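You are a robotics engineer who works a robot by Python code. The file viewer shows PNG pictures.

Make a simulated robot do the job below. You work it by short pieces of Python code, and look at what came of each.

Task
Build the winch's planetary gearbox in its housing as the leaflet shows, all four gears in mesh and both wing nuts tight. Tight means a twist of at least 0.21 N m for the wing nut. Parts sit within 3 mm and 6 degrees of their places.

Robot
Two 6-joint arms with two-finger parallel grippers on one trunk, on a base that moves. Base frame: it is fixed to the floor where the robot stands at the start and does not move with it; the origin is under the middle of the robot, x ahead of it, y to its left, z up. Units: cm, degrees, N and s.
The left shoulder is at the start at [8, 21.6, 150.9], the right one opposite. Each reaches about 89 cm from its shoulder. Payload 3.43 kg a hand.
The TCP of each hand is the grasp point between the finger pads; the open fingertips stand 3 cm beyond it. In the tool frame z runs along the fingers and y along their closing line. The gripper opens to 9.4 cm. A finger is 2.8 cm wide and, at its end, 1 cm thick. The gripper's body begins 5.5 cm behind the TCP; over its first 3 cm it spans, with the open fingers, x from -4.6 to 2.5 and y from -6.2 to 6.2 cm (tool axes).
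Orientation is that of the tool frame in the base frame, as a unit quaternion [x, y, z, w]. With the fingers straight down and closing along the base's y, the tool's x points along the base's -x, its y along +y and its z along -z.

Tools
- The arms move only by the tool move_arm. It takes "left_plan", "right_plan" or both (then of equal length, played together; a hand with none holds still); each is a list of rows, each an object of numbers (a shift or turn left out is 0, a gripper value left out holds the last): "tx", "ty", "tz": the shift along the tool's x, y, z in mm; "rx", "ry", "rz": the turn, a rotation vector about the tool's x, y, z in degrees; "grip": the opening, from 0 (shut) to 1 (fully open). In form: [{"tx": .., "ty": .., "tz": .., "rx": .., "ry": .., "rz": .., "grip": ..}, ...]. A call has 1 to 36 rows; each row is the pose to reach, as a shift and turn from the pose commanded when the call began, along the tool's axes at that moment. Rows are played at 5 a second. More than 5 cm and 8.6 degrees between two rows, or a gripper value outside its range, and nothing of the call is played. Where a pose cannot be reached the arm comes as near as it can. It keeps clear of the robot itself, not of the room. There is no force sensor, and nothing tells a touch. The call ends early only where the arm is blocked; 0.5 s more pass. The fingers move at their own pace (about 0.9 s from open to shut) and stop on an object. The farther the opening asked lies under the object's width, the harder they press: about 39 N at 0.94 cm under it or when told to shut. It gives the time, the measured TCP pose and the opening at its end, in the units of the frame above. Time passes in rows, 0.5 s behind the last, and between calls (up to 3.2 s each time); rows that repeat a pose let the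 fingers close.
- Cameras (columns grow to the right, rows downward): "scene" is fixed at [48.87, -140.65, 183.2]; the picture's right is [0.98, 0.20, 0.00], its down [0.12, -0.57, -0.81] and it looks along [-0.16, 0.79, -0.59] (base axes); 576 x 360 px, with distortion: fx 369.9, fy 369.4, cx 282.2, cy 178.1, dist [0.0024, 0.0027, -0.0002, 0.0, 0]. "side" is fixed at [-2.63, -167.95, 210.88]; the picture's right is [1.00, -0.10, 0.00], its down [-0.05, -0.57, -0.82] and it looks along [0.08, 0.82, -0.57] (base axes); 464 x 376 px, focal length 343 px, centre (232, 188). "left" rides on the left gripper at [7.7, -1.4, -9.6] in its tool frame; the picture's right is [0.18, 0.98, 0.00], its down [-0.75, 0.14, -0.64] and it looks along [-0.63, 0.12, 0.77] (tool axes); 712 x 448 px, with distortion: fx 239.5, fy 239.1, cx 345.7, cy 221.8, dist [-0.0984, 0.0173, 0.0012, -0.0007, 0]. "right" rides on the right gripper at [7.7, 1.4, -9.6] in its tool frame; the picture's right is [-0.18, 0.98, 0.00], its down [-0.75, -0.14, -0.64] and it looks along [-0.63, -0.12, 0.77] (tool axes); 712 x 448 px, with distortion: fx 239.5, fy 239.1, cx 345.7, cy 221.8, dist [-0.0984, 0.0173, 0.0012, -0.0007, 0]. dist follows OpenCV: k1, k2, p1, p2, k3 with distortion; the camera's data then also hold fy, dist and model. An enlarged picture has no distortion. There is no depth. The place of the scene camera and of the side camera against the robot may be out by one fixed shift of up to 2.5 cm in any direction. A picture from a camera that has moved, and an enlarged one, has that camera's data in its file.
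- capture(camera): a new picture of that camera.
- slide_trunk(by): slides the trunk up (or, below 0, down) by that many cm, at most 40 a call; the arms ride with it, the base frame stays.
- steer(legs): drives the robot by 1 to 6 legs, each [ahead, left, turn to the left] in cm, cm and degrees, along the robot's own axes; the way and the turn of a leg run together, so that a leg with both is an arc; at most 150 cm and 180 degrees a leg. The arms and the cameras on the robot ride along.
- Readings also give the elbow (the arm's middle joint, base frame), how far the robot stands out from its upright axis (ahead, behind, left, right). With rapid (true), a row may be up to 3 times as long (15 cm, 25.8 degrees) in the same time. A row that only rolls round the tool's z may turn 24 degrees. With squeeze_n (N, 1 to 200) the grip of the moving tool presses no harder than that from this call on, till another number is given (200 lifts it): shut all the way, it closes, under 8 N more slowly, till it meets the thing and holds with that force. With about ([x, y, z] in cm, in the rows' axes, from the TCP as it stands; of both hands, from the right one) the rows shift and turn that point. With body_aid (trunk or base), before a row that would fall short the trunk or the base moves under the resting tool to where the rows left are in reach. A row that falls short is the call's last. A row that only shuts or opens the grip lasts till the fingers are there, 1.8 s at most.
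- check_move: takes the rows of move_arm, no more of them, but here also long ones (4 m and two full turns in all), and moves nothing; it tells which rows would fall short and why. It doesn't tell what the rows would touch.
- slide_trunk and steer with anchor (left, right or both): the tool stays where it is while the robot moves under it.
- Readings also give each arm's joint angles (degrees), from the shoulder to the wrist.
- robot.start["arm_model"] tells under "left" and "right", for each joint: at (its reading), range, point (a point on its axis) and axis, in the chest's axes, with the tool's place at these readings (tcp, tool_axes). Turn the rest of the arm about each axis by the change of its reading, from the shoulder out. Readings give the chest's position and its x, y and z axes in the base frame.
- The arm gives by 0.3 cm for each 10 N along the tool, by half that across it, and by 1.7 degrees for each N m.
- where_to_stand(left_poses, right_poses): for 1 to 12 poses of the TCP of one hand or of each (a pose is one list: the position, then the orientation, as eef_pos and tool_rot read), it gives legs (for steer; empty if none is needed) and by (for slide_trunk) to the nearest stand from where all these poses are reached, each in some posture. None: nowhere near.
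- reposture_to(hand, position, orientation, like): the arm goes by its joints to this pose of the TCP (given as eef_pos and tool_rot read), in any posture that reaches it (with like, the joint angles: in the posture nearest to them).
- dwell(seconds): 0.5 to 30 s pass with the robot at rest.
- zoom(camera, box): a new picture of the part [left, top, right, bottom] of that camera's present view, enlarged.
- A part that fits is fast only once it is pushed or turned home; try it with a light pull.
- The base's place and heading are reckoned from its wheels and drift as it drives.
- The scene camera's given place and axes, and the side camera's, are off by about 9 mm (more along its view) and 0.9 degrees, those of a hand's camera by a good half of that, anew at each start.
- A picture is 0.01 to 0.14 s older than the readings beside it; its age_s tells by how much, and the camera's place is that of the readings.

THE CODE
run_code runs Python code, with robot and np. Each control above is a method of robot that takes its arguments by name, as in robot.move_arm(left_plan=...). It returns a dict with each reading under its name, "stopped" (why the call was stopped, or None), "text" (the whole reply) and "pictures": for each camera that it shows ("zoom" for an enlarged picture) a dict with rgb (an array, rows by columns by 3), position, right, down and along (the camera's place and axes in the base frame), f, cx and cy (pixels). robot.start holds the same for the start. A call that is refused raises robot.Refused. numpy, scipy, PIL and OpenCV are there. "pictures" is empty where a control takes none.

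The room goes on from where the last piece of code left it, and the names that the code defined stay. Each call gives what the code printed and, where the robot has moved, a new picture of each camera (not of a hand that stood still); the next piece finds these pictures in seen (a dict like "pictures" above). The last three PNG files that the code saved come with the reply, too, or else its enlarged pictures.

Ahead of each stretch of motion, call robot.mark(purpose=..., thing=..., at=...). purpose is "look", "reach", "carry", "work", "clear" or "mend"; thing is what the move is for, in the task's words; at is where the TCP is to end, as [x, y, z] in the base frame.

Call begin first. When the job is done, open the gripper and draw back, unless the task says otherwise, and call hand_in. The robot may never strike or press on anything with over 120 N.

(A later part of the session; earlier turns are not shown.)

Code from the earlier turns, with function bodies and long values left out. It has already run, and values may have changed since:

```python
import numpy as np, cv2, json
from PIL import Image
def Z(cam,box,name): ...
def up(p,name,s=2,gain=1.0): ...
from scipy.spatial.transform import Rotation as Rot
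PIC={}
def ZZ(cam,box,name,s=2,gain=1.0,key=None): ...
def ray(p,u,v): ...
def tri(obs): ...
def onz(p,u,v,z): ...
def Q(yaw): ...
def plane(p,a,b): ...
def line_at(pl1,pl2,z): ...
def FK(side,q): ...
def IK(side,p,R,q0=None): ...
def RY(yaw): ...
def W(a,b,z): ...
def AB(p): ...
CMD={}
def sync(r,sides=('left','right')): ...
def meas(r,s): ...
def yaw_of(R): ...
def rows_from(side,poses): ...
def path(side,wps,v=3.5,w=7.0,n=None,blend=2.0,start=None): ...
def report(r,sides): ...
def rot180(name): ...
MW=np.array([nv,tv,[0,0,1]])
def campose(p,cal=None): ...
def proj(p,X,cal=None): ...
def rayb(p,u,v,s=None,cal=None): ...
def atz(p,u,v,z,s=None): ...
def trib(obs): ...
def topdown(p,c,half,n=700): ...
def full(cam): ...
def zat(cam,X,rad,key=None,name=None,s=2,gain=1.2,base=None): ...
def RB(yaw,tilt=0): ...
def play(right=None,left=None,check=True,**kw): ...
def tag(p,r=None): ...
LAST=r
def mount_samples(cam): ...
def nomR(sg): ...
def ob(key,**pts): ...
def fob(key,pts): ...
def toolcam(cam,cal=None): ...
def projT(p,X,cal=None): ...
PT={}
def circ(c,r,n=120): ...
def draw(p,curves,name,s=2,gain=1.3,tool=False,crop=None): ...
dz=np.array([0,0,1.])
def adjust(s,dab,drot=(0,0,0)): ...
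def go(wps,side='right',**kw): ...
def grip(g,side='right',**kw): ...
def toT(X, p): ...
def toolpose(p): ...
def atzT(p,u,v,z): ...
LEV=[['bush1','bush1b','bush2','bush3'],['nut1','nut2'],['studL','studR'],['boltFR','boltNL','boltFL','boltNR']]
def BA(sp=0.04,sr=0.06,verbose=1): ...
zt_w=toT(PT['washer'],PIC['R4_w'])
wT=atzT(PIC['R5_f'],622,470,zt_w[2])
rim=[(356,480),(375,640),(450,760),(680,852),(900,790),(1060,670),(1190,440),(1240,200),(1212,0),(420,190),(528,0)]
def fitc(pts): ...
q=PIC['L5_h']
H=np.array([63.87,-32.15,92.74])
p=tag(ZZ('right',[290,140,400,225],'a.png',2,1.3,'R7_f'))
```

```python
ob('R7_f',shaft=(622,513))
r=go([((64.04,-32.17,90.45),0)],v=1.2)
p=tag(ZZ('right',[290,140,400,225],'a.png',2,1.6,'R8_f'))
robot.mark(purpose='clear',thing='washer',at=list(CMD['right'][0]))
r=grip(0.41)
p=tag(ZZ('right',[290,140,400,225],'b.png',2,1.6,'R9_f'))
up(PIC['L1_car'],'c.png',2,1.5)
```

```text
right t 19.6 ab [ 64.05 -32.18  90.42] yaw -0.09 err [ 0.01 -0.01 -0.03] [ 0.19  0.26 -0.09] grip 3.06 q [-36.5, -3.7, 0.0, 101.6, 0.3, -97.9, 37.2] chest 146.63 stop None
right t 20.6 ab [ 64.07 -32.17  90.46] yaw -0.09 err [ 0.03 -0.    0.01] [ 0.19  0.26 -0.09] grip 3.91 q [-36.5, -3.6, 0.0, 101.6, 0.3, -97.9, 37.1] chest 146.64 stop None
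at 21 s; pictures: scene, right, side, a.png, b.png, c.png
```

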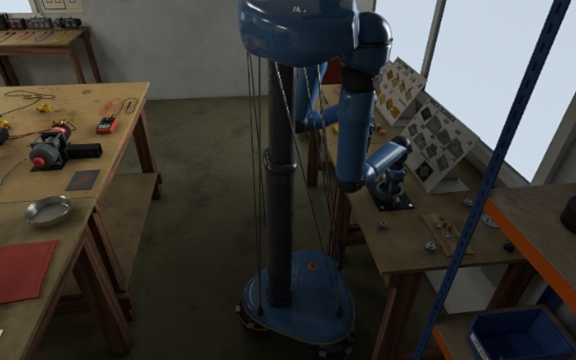

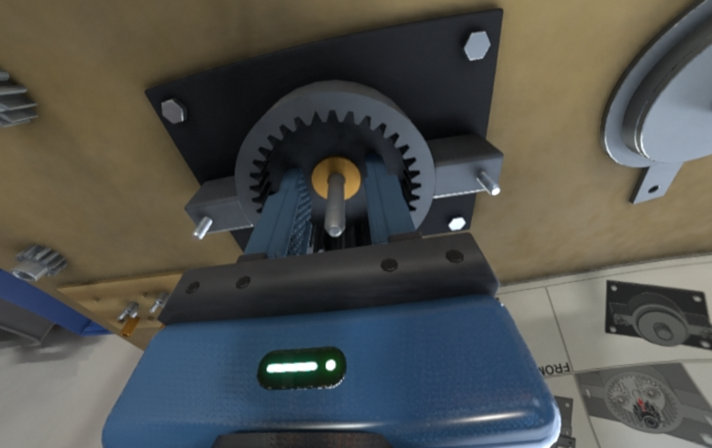

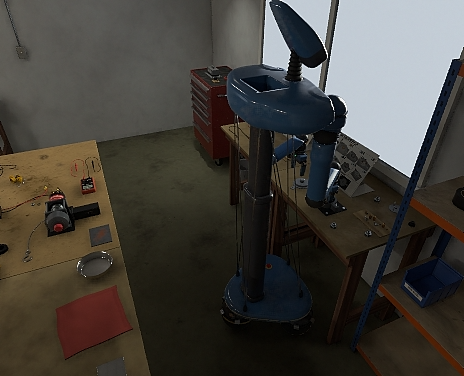

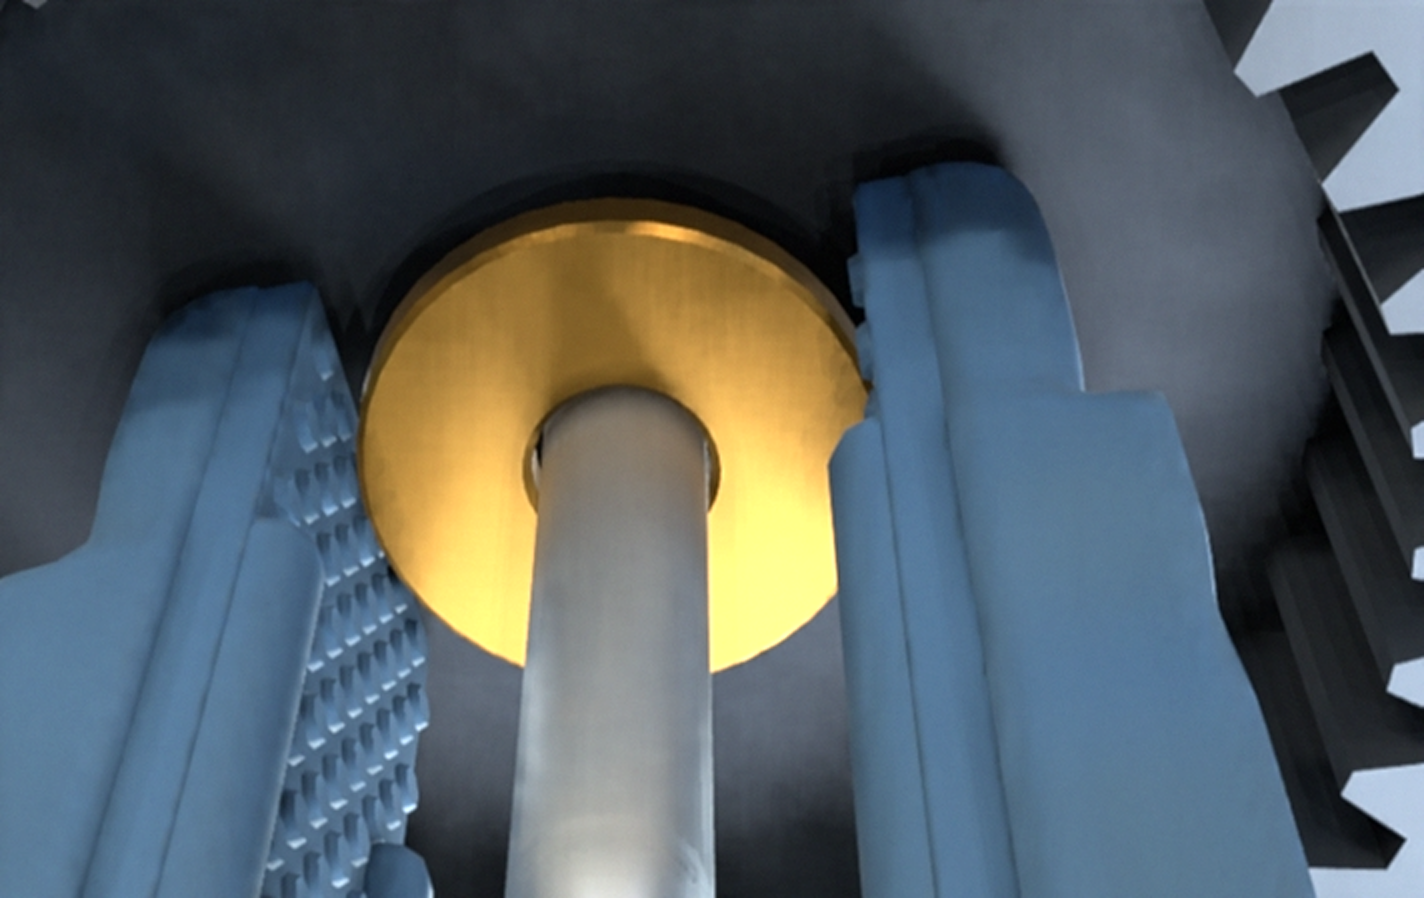

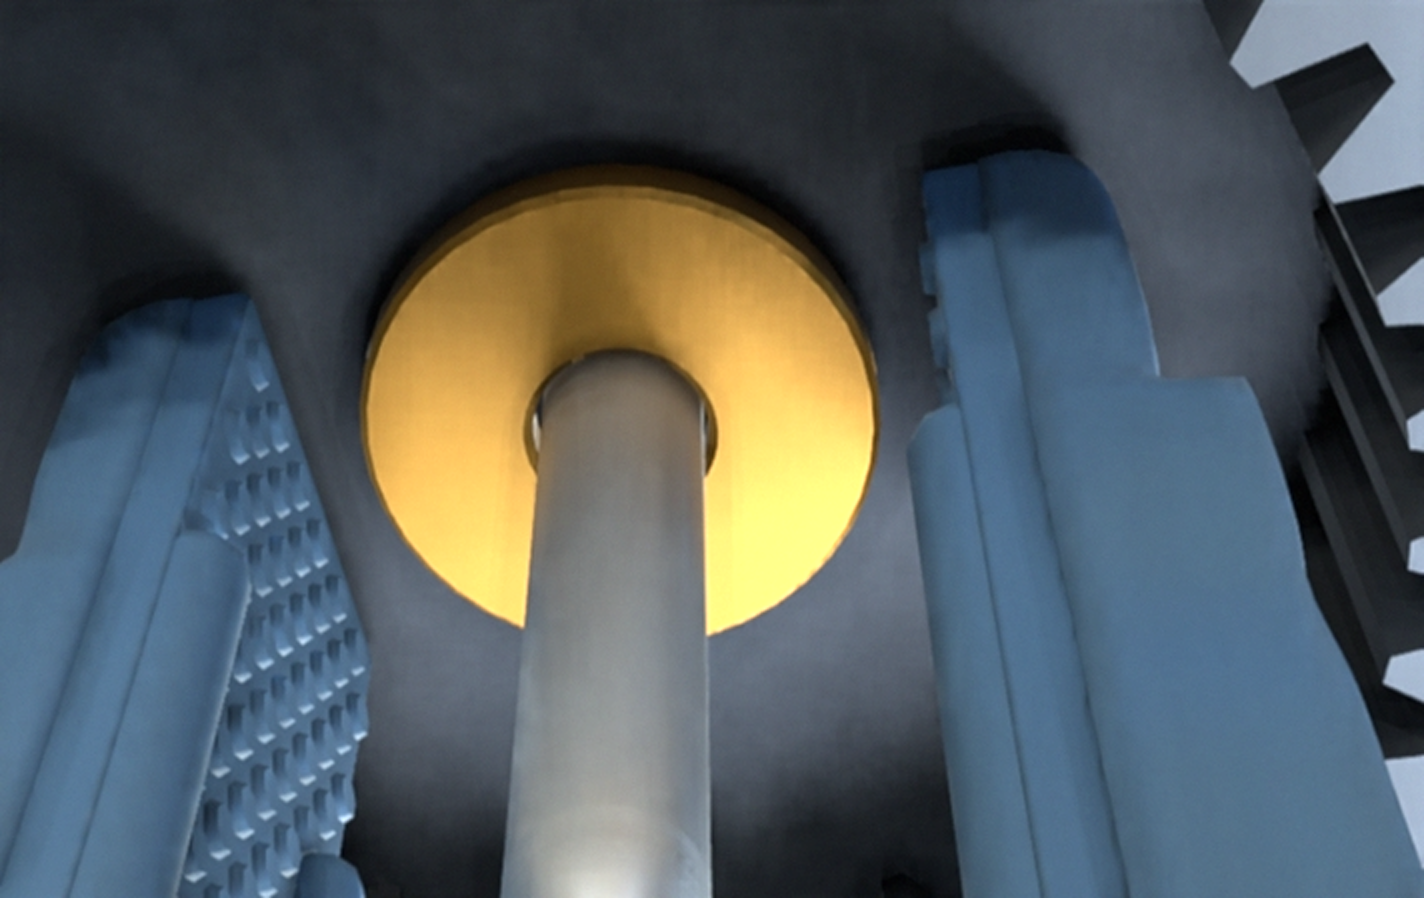

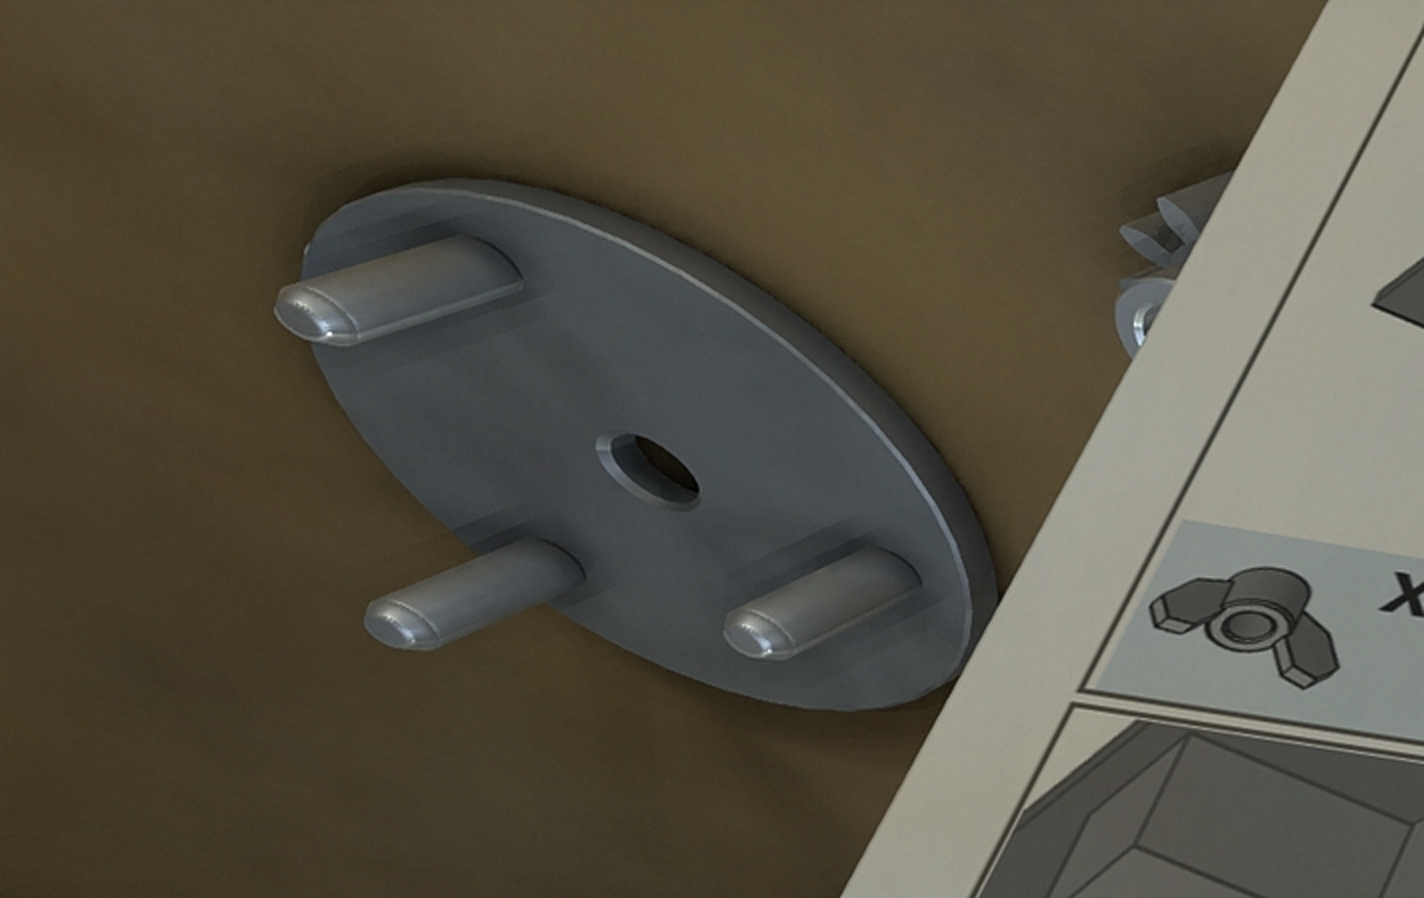

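```python
ob('L1_car',cp1=(302,324),cp2=(386,631),cp3=(744,641),chole=(648,471))
ob('L5_b',cp1=(537,756),cp2=(580,828),cp3=(751,831),chole=(704,729))
fob('R9_f',{(1,1):(922,171),(1,-1):(248,293),(-1,-1):(371,665)})
tag(ZZ('right',[180,20,510,250],'b.png',2,1.3,'R9_h'))
LEV.append(['cp1','cp2','cp3'])
BA()
c=PT['chole']
for k in ('cp1','cp2','cp3'):
    d=PT[k]-c;print(k,np.hypot(d[0],d[1]),np.degrees(np.arctan2(d[1],d[0])),d[2])
draw(PIC['L1_car'],[circ(c,3.9),circ(c-.5*dz,3.9),circ(c,.6),circ(PT['cp1']-.3*dz,.4),circ([*PT['cp1'][:2],c[2]],.4)],'a.png')
im=topdown(PIC['R6_h'],[H[0],H[1],90.0],6,1000);Image.fromarray(np.clip(im*1.6,0,255).astype(np.uint8)).save('c.png')
```

```text
cost 38.7 n 138
calR [ 0.505  0.548 -0.856  0.042  0.328  0.194] [0.033 0.057 0.121 0.172 0.111 0.081]
calL [ 0.653  0.137 -0.204 -0.33   0.112  0.003] [0.036 0.051 0.085 0.148 0.105 0.072]
{'xh': 1.381, 'd': 0.103, 'z': 3.007}
bc [ 81.818 -46.159  86.5  ] [0.078 0.039 0.133]
boltFL [ 69.841 -23.729  87.082] [0.075 0.048 0.124]
boltFR [ 69.841 -40.638  87.082] [0.07  0.039 0.124]
boltNL [ 57.906 -23.662  87.082] [0.061 0.038 0.124]
boltNR [ 57.846 -40.635  87.082] [0.064 0.063 0.124]
bush1 [ 74.992 -49.982  88.932] [0.067 0.031 0.123]
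bush1b [ 77.633 -53.947  88.933] [0.071 0.036 0.124]
bush2 [ 78.656 -55.961  88.933] [0.07  0.034 0.123]
bush3 [ 79.089 -62.535  88.935] [0.073 0.045 0.123]
chole [ 98.43  -52.915  86.444] [0.164 0.185 0.186]
cp1 [ 95.525 -53.452  88.951] [0.143 0.163 0.165]
cp2 [100.361 -55.269  88.95 ] [0.163 0.172 0.165]
cp3 [ 99.511 -50.133  88.951] [0.157 0.149 0.165]
nut1 [ 74.885 -54.266  87.665] [0.068 0.033 0.124]
nut2 [ 76.073 -59.961  87.668] [0.071 0.04  0.125]
shaft [ 63.862 -32.129  92.688] [0.06  0.034 0.111]
studL [ 63.878 -23.954  91.418] [0.063 0.033 0.112]
studR [ 63.862 -40.325  91.422] [0.061 0.04  0.113]
washer [ 78.832 -49.645  87.97 ] [0.072 0.032 0.129]
[]
cp1 2.9548002541720164 -169.52988797962922 2.5068970421829135
cp2 3.0439140209338915 -50.6379721135277 2.5058015683571
cp3 2.9844391118229554 68.781020324989 2.5066159324294546
at 21 s; pictures: b.png, a.png, c.png
```

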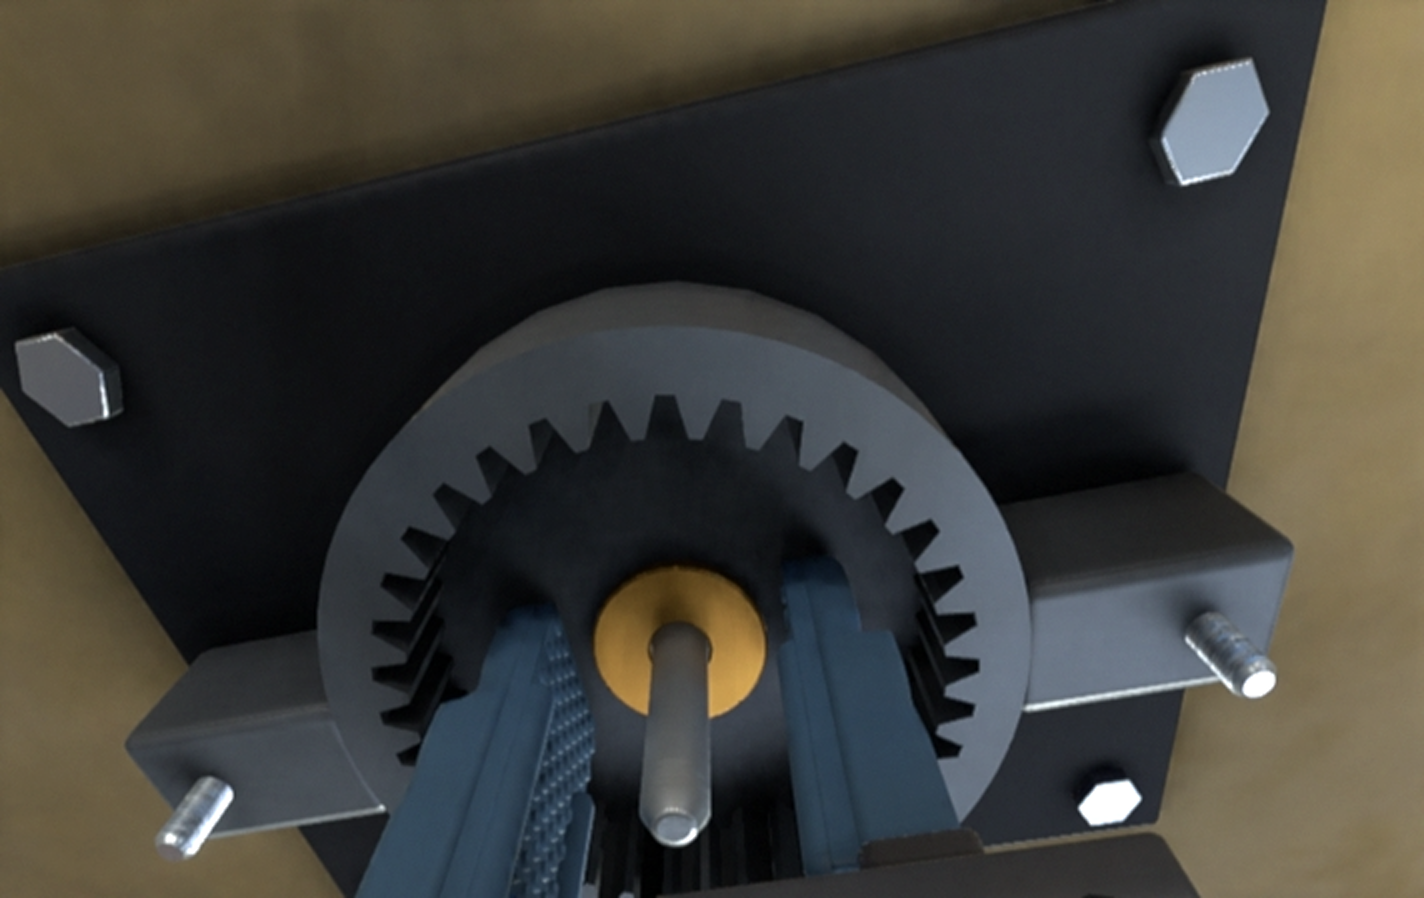

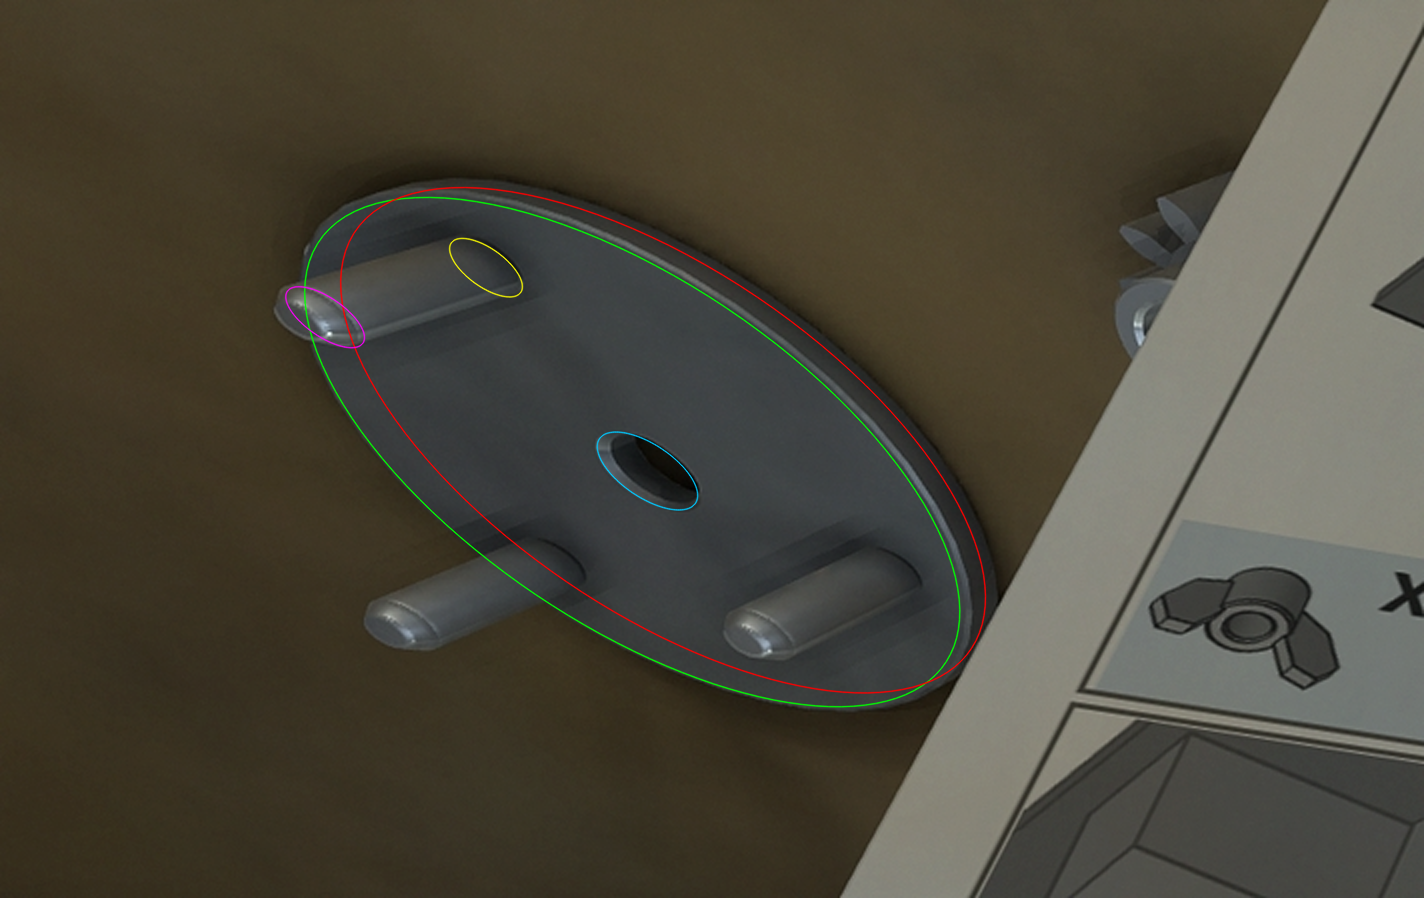

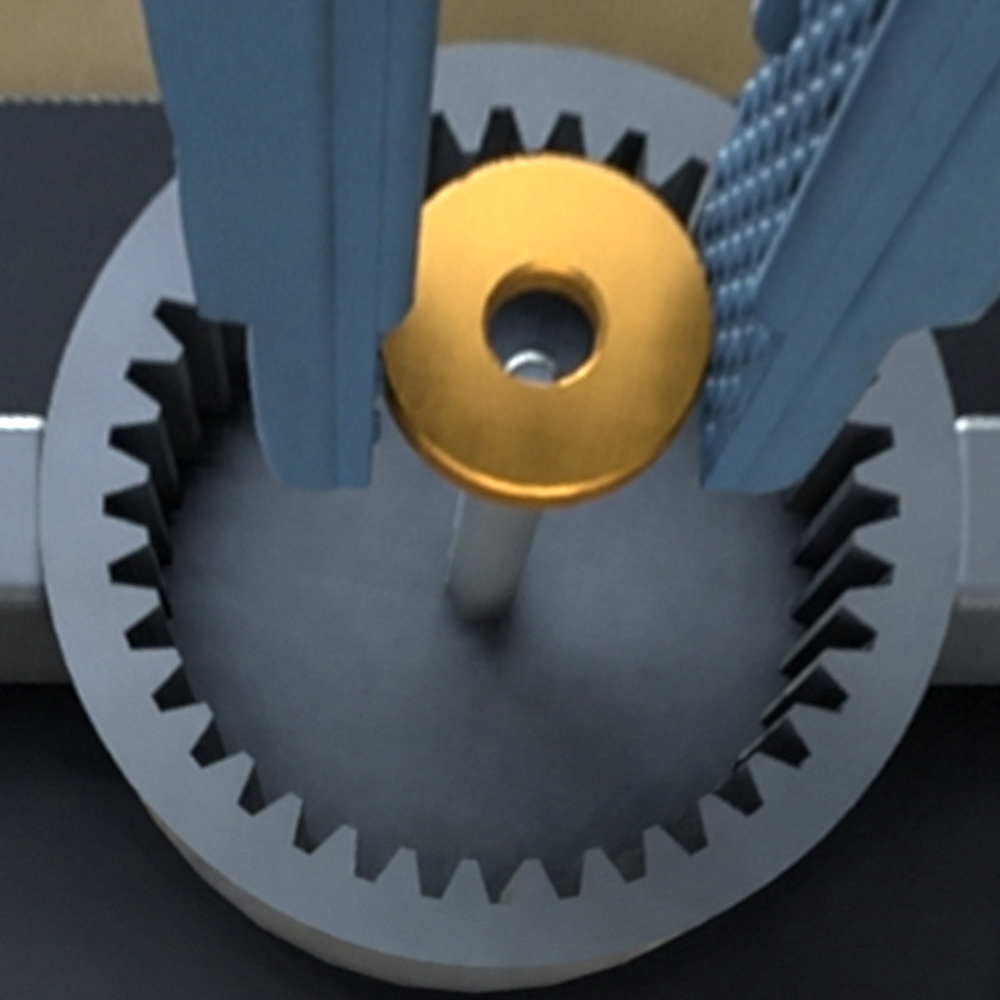

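```python
ob('R9_h',shaft=(676,829),studL=(1259,683),studR=(170,848),boltFL=(1109,803),boltNL=(1215,122),boltNR=(61,380))
def RBb(yaw,tilt=0): return MW@RB(yaw,tilt)
def tcp_for(X,xt,yaw,tilt=0): return np.asarray(X,float)-RBb(yaw,tilt)@np.asarray(xt,float)
tip=np.array([*PT['cp1'][:2],86.45+0.55])
g=tcp_for(tip,[0.85,0,3],10.5,8);print(g)
robot.mark(purpose='clear',thing='washer',at=list(W(64.04,-32.17,97)))
pl=path('right',[(W(64.04,-32.17,97.0),RB(0),0.41),(W(80,-46.5,97),RB(6,4),0.35),(W(g[0]-0.6,g[1],94.5),RB(10.5,8),0.35)],blend=1.0)
print(len(pl),[AB(x[0]).round(1) for x in pl[:6]])
print(IK('right',np.r_[(Rot.from_euler('z',-18.2,degrees=True).apply(W(*g)-np.array(LAST['chest position'])))],Rot.from_euler('z',-18.2,degrees=True).as_matrix()@RB(10.5,8)))
robot.mark(purpose='reach',thing='carrier',at=list(W(*g)))
r=play(right=pl)
b=full('right')
p=tag(zat('right',PT['chole']+dz,4.5,'R10_c','a.png',base=b))
tag(zat('right',[93,-43,87.5],3.5,'R10_p','b.png',base=b))
tag(zat('right',[95.5,-68,87.5],3.5,'R10_s','c.png',gain=2.0,base=b));
```

```text
[ 95.942 -53.375  90.089]
18 [array([ 64. , -32.2,  90.9]), array([ 64. , -32.2,  92.2]), array([ 64. , -32.2,  94.4]), array([ 64.4, -32.5,  96.9]), array([ 66.6, -34.5,  97. ]), array([ 68.9, -36.6,  97. ])]
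(array([  2.085,  38.481,   0.   ,  39.53 ,   1.781, -70.207, -12.571]), np.float64(2.4503919078290034e-13))
right t 24.7 ab [ 95.48 -53.45  94.5 ] yaw 10.38 err [ 0.14 -0.07  0.  ] [ 0.1   0.11 -0.12] grip 3.29 q [2.2, 34.1, 0.0, 55.4, 1.9, -81.9, -12.3] chest 146.63 stop None
at 25 s; pictures: scene, right, side, a.png, b.png, c.png
```

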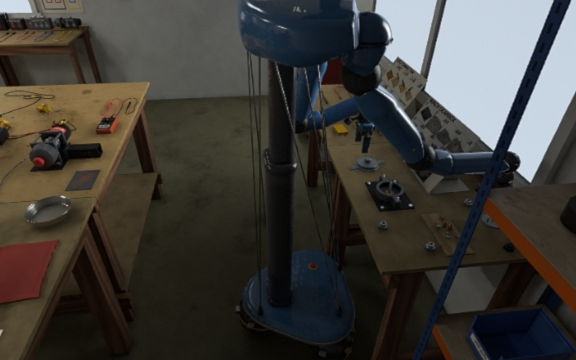

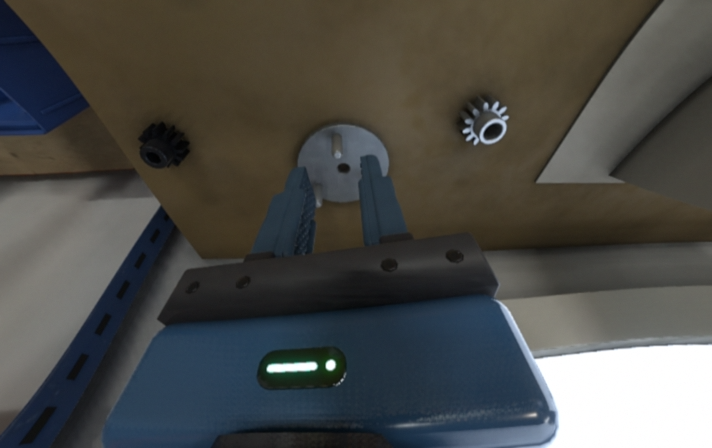

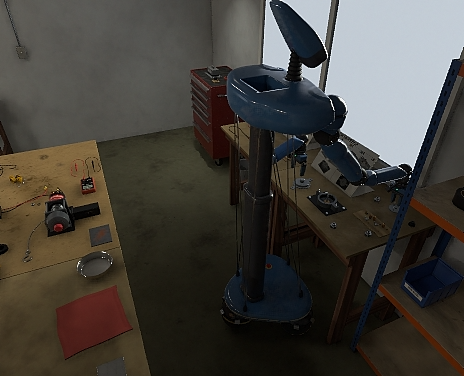

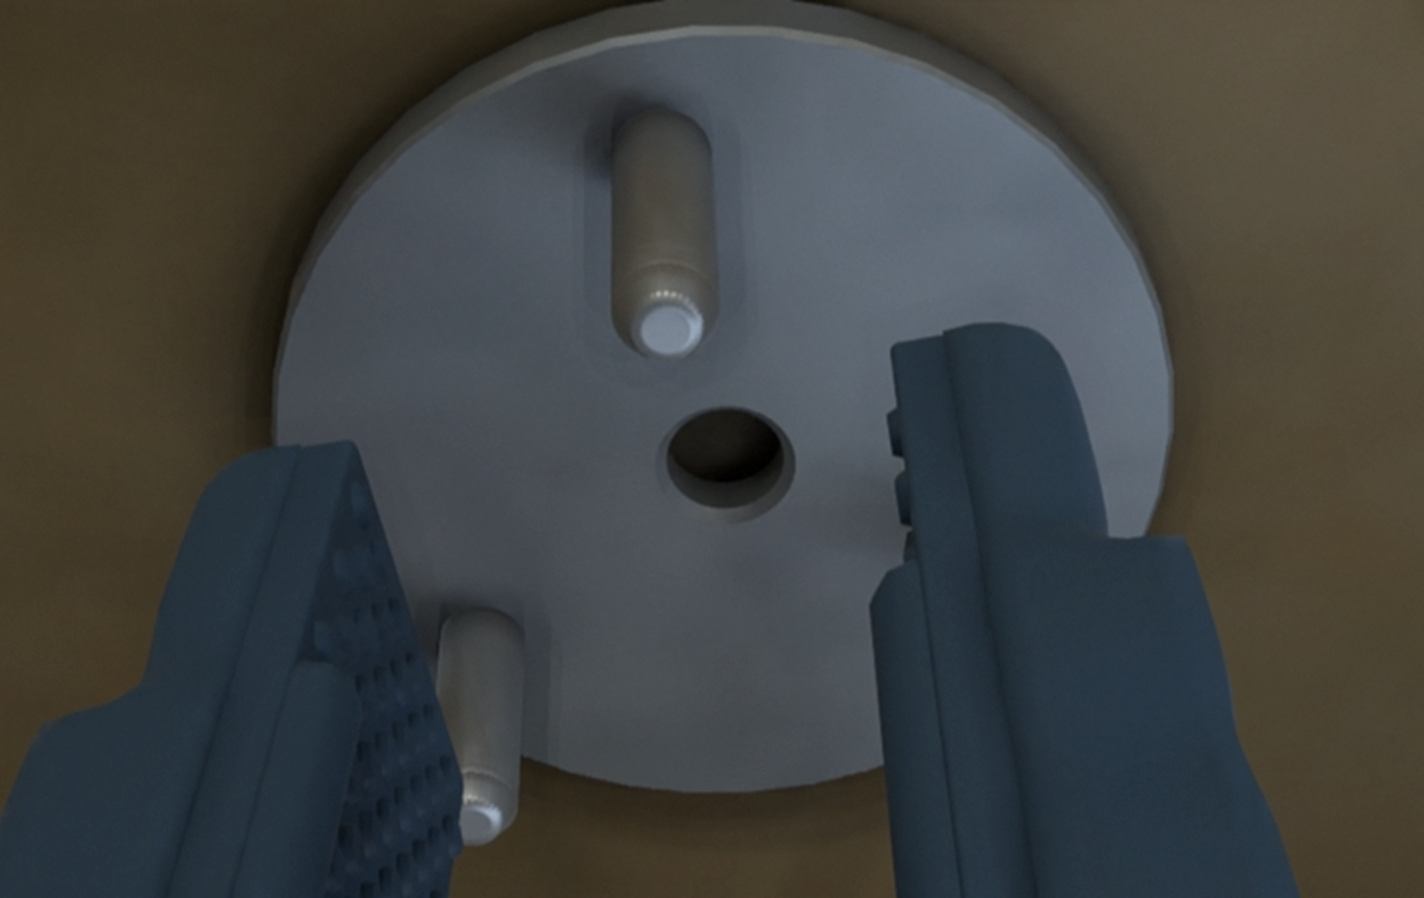

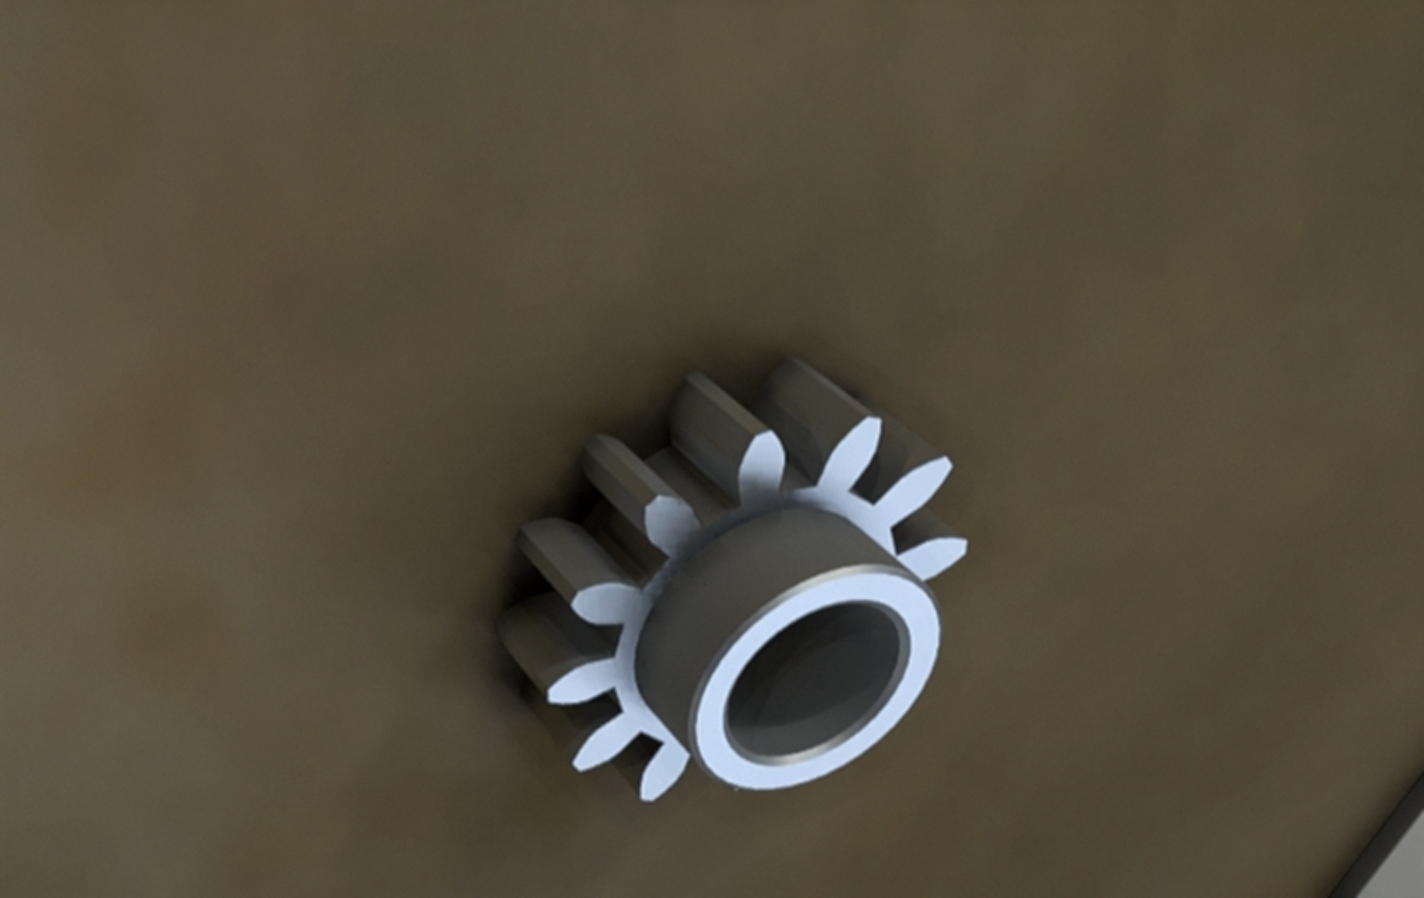

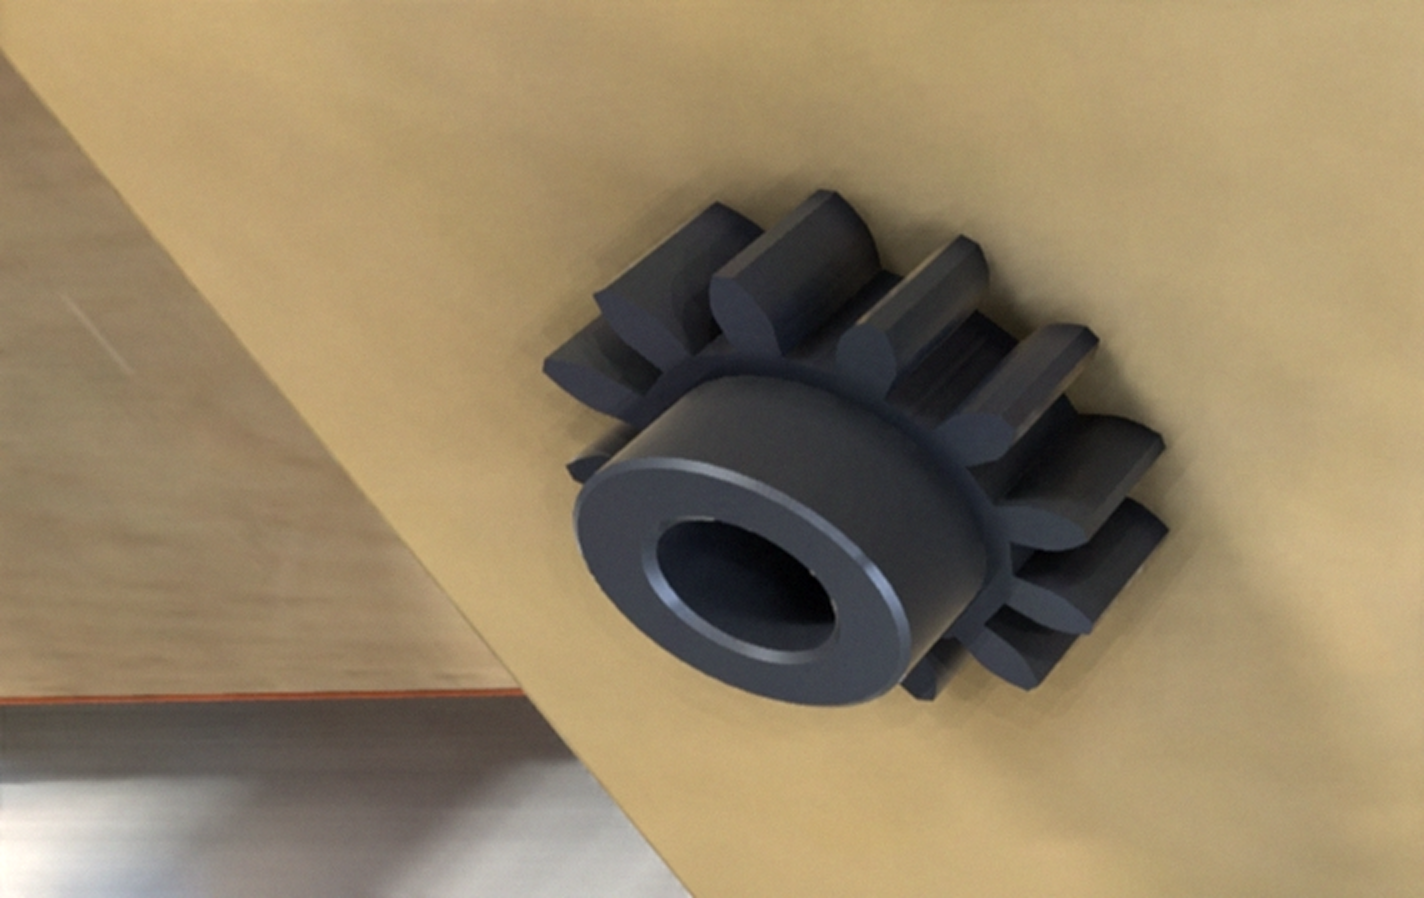

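```python
ob('R10_c',cp1=(666,329),cp2=(477,824),chole=(726,464))
fob('R10_c',{(1,1):(891,346),(1,-1):(354,440),(-1,-1):(463,775)})
ob('R10_p',plF=(816,682));ob('L5_b',plF=(959,745))
BA()
c=PT['chole']
for k in ('cp1','cp2','cp3'):
    d=PT[k]-c;print(k,np.hypot(d[0],d[1]),np.degrees(np.arctan2(d[1],d[0])),d[2])
def gear(c,ph,z=None,rt=1.75,rr=1.17,N=12):
    prof=[(rr,-6.2),(1.42,-7.0),(1.55,-5.6),(rt,-1.6),(rt,1.6),(1.55,5.6),(1.42,7.0),(rr,6.2)]
    pts=[(r_*np.cos(np.radians(ph+k*360/N+a)),r_*np.sin(np.radians(ph+k*360/N+a)),0) for k in range(N) for r_,a in prof]
    pts=np.array(pts+pts[:1])+np.array([c[0],c[1],c[2] if z is None else z]);return pts
p=PIC['R10_p'];cF=PT['plF']
for z in (87.1,87.2,87.3,87.4):
    pts=np.array([atz(p,u,v,z) for u,v in [(648,799),(577,766),(551,697),(575,605),(657,497),(764,433),(874,419),(949,461),(966,543)]]);cc,rr,e=fitc(pts)
    print(z,cc,rr,(np.degrees(np.arctan2(pts[:,1]-cF[1],pts[:,0]-cF[0]))%30).round(1))
for z in (85.9,86.0,86.1):
    pts=np.array([atz(p,u,v,z) for u,v in [(520,532),(594,437),(694,374),(795,360)]]);print(z,np.hypot(*(pts-cF)[:,:2].T))
print([np.linalg.norm(atz(p,u,v,cF[2])-cF) for u,v in [(696,725),(939,640),(760,789),(722,722),(909,640)]])
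p=PIC['R10_s']
for z in (88.3,88.4,88.5): print('sun',atz(p,741,591,z))
for z in (87.1,87.2,87.3):
    pts=np.array([atz(p,u,v,z) for u,v in [(545,365),(597,297),(719,278),(866,327),(999,421),(1085,535),(1087,627),(1033,685)]]);print(z,*fitc(pts)[:2])
```

```text
cost 50.3 n 163
calR [ 0.509  0.553 -0.861  0.033  0.311  0.211] [0.03  0.052 0.111 0.15  0.103 0.072]
calL [ 0.656  0.113 -0.218 -0.432  0.108 -0.025] [0.034 0.047 0.079 0.125 0.098 0.066]
{'xh': 1.375, 'd': 0.102, 'z': 3.004}
bc [ 81.834 -46.156  86.538] [0.072 0.037 0.12 ]
boltFL [ 69.87  -23.712  87.1  ] [0.069 0.041 0.113]
boltFR [ 69.86  -40.629  87.1  ] [0.065 0.035 0.113]
boltNL [ 57.927 -23.656  87.1  ] [0.056 0.032 0.113]
boltNR [ 57.877 -40.618  87.101] [0.059 0.052 0.114]
bush1 [ 75.005 -49.976  88.958] [0.062 0.03  0.112]
bush1b [ 77.642 -53.939  88.959] [0.067 0.035 0.113]
bush2 [ 78.665 -55.954  88.959] [0.066 0.033 0.112]
bush3 [ 79.094 -62.525  88.961] [0.068 0.042 0.113]
chole [ 98.416 -52.832  86.569] [0.096 0.048 0.134]
cp1 [ 95.468 -53.314  89.106] [0.089 0.045 0.128]
cp2 [100.326 -55.12   89.113] [0.105 0.052 0.129]
cp3 [ 99.456 -50.007  89.11 ] [0.104 0.058 0.129]
nut1 [ 74.896 -54.258  87.69 ] [0.063 0.031 0.114]
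nut2 [ 76.082 -59.951  87.692] [0.066 0.038 0.114]
plF [ 93.86  -42.083  88.568] [0.08  0.051 0.116]
shaft [ 63.879 -32.116  92.715] [0.056 0.029 0.103]
studL [ 63.899 -23.947  91.444] [0.058 0.029 0.104]
studR [ 63.873 -40.312  91.446] [0.057 0.035 0.104]
washer [ 78.842 -49.641  88.   ] [0.067 0.03  0.117]
[('R1_f', (-1, 1), array([ 0.1, -2. ])), ('R10_c', (-1, -1), array([0.2, 3.6]))]
cp1 2.9873905648314585 -170.7154294981213 2.5367237583082414
cp2 2.9800041989845196 -50.146452379964636 2.543691815196965
cp3 3.010388927965161 69.79518988436814 2.5401083285244823
87.1 [ 94.016 -41.884] 1.7544877382159527 [28.8 30.   0.6 28.9 20.4 17.4 14.5 14.  16.3]
87.2 [ 93.97  -41.951] 1.7440994555337126 [26.7 27.4 28.1 27.3 20.7 19.2 17.1 16.5 18.3]
87.3 [ 93.924 -42.018] 1.7337111728538779 [24.5 24.7 25.7 25.8 20.9 20.8 19.7 19.2 20.4]
87.4 [ 93.877 -42.086] 1.7233228901738538 [22.2 22.1 23.4 24.4 21.2 22.4 22.2 21.9 22.6]
85.9 [1.65  1.629 1.645 1.672]
86.0 [1.708 1.695 1.698 1.695]
86.1 [1.766 1.761 1.752 1.721]
[np.float64(0.952980113648973), np.float64(0.9539547716894101), np.float64(0.9929208937157414), np.float64(0.745128659834036), np.float64(0.7199095129845047)]
sun [ 95.551 -67.504  88.3  ]
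sun [ 95.491 -67.413  88.4  ]
sun [ 95.431 -67.322  88.5  ]
87.1 [ 95.545 -67.484] 1.7430355645578373
87.2 [ 95.49 -67.4 ] 1.7327150899433599
87.3 [ 95.434 -67.315] 1.7223946153229173
at 25 s; pictures: none, as the robot has not moved
```

```python
tip=np.array([*PT['cp1'][:2],PT['chole'][2]+0.55])
g=tcp_for(tip,[0.85,0,3],9.3,8)-np.array([0.08,-0.03,0]);print(g)
r=go([((g[0],g[1],92.8),(9.3,8),0.22),(g,(9.3,8),0.22)],v=1.5,blend=0.7)
b=full('right')
p=tag(zat('right',PT['chole']+dz,5,'R11_c','a.png',base=b))
for k in('cp1','cp2','cp3','chole'): print(k,toT(PT[k],p))
draw(p,[circ(PT['cp1'],.22),circ(PT['chole'],3.95),circ(PT['chole'],.6),circ(PT['cp2'],.22)],'a.png');
```

```text
[ 95.806 -53.215  90.209]
right t 26.6 ab [ 95.8  -53.14  90.14] yaw 9.44 err [-0.01  0.07 -0.07] [ 0.21 -0.09  0.14] grip 2.07 q [1.9, 37.4, 0.0, 41.7, 1.7, -71.0, -11.3] chest 146.75 stop None
cp1 [0.419 0.034 1.011]
cp2 [-4.038 -2.536  1.635]
cp3 [-4.008  2.65   1.644]
chole [-2.181  0.026  3.944]
at 27 s; pictures: scene, right, side, a.png
```

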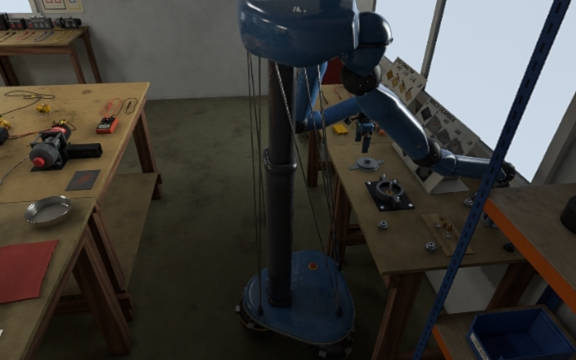

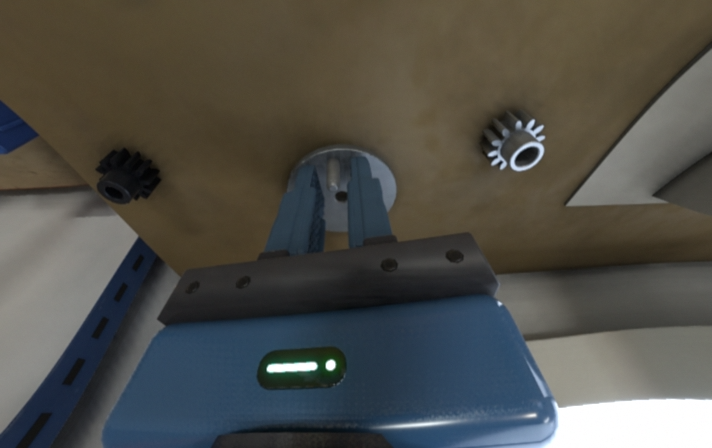

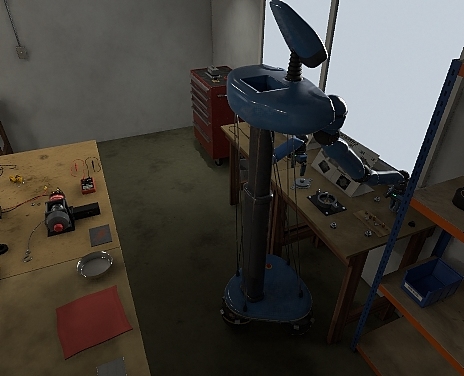

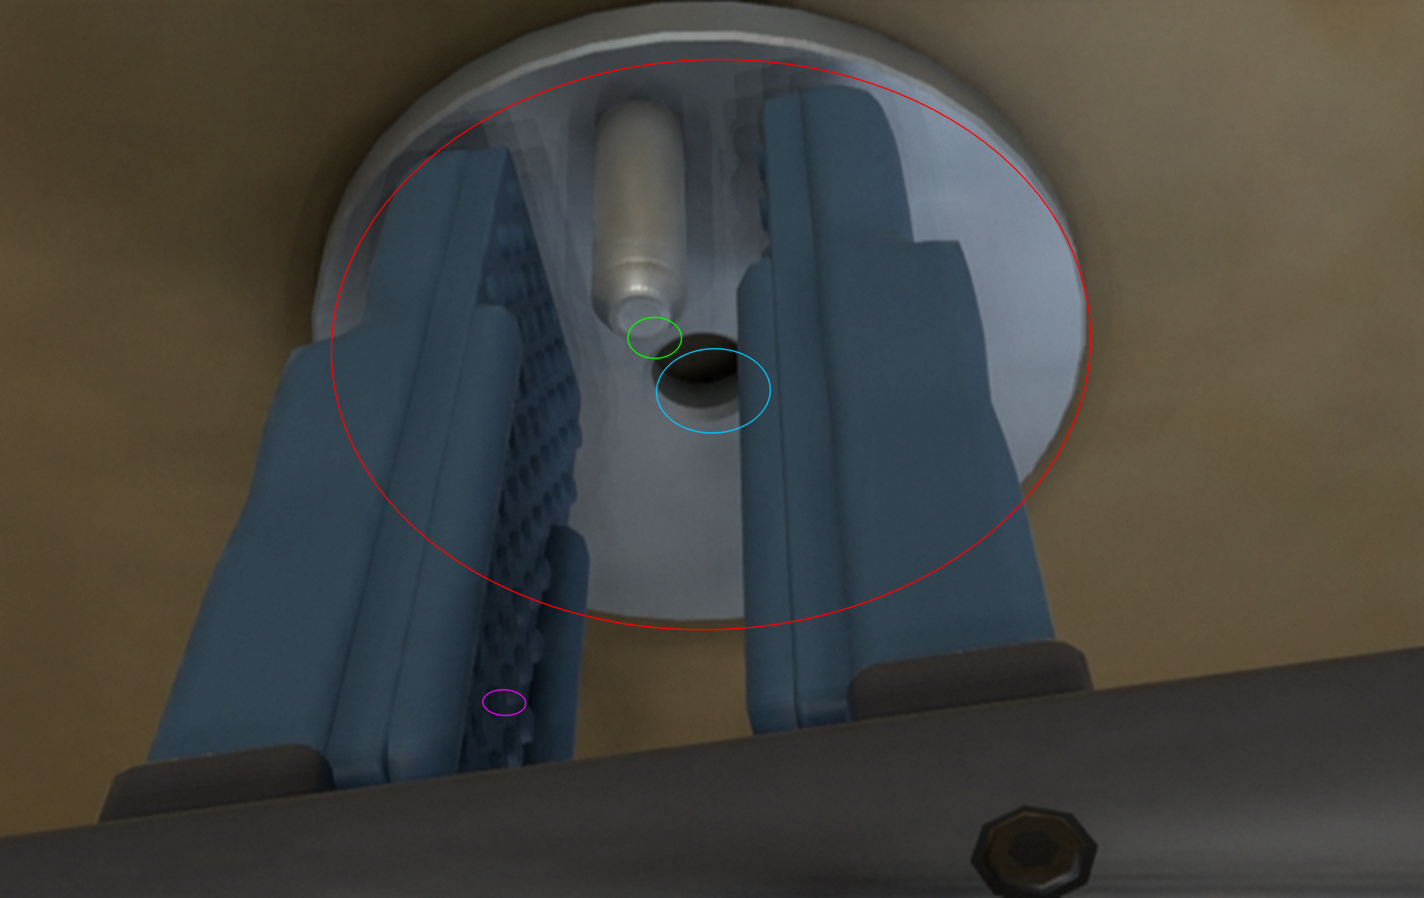

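```python
tag(zat('right',PT['plF'],2.5,'R11_p','b.png',base=b))
tag(zat('right',[95.4,-67.3,88.5],2.5,'R11_s','c.png',gain=2.0,base=b))
tag(ZZ('right',[305,140,385,205],'a.png',2,1.5,'R11_z'));
```

```text
at 27 s; pictures: b.png, c.png, a.png
```

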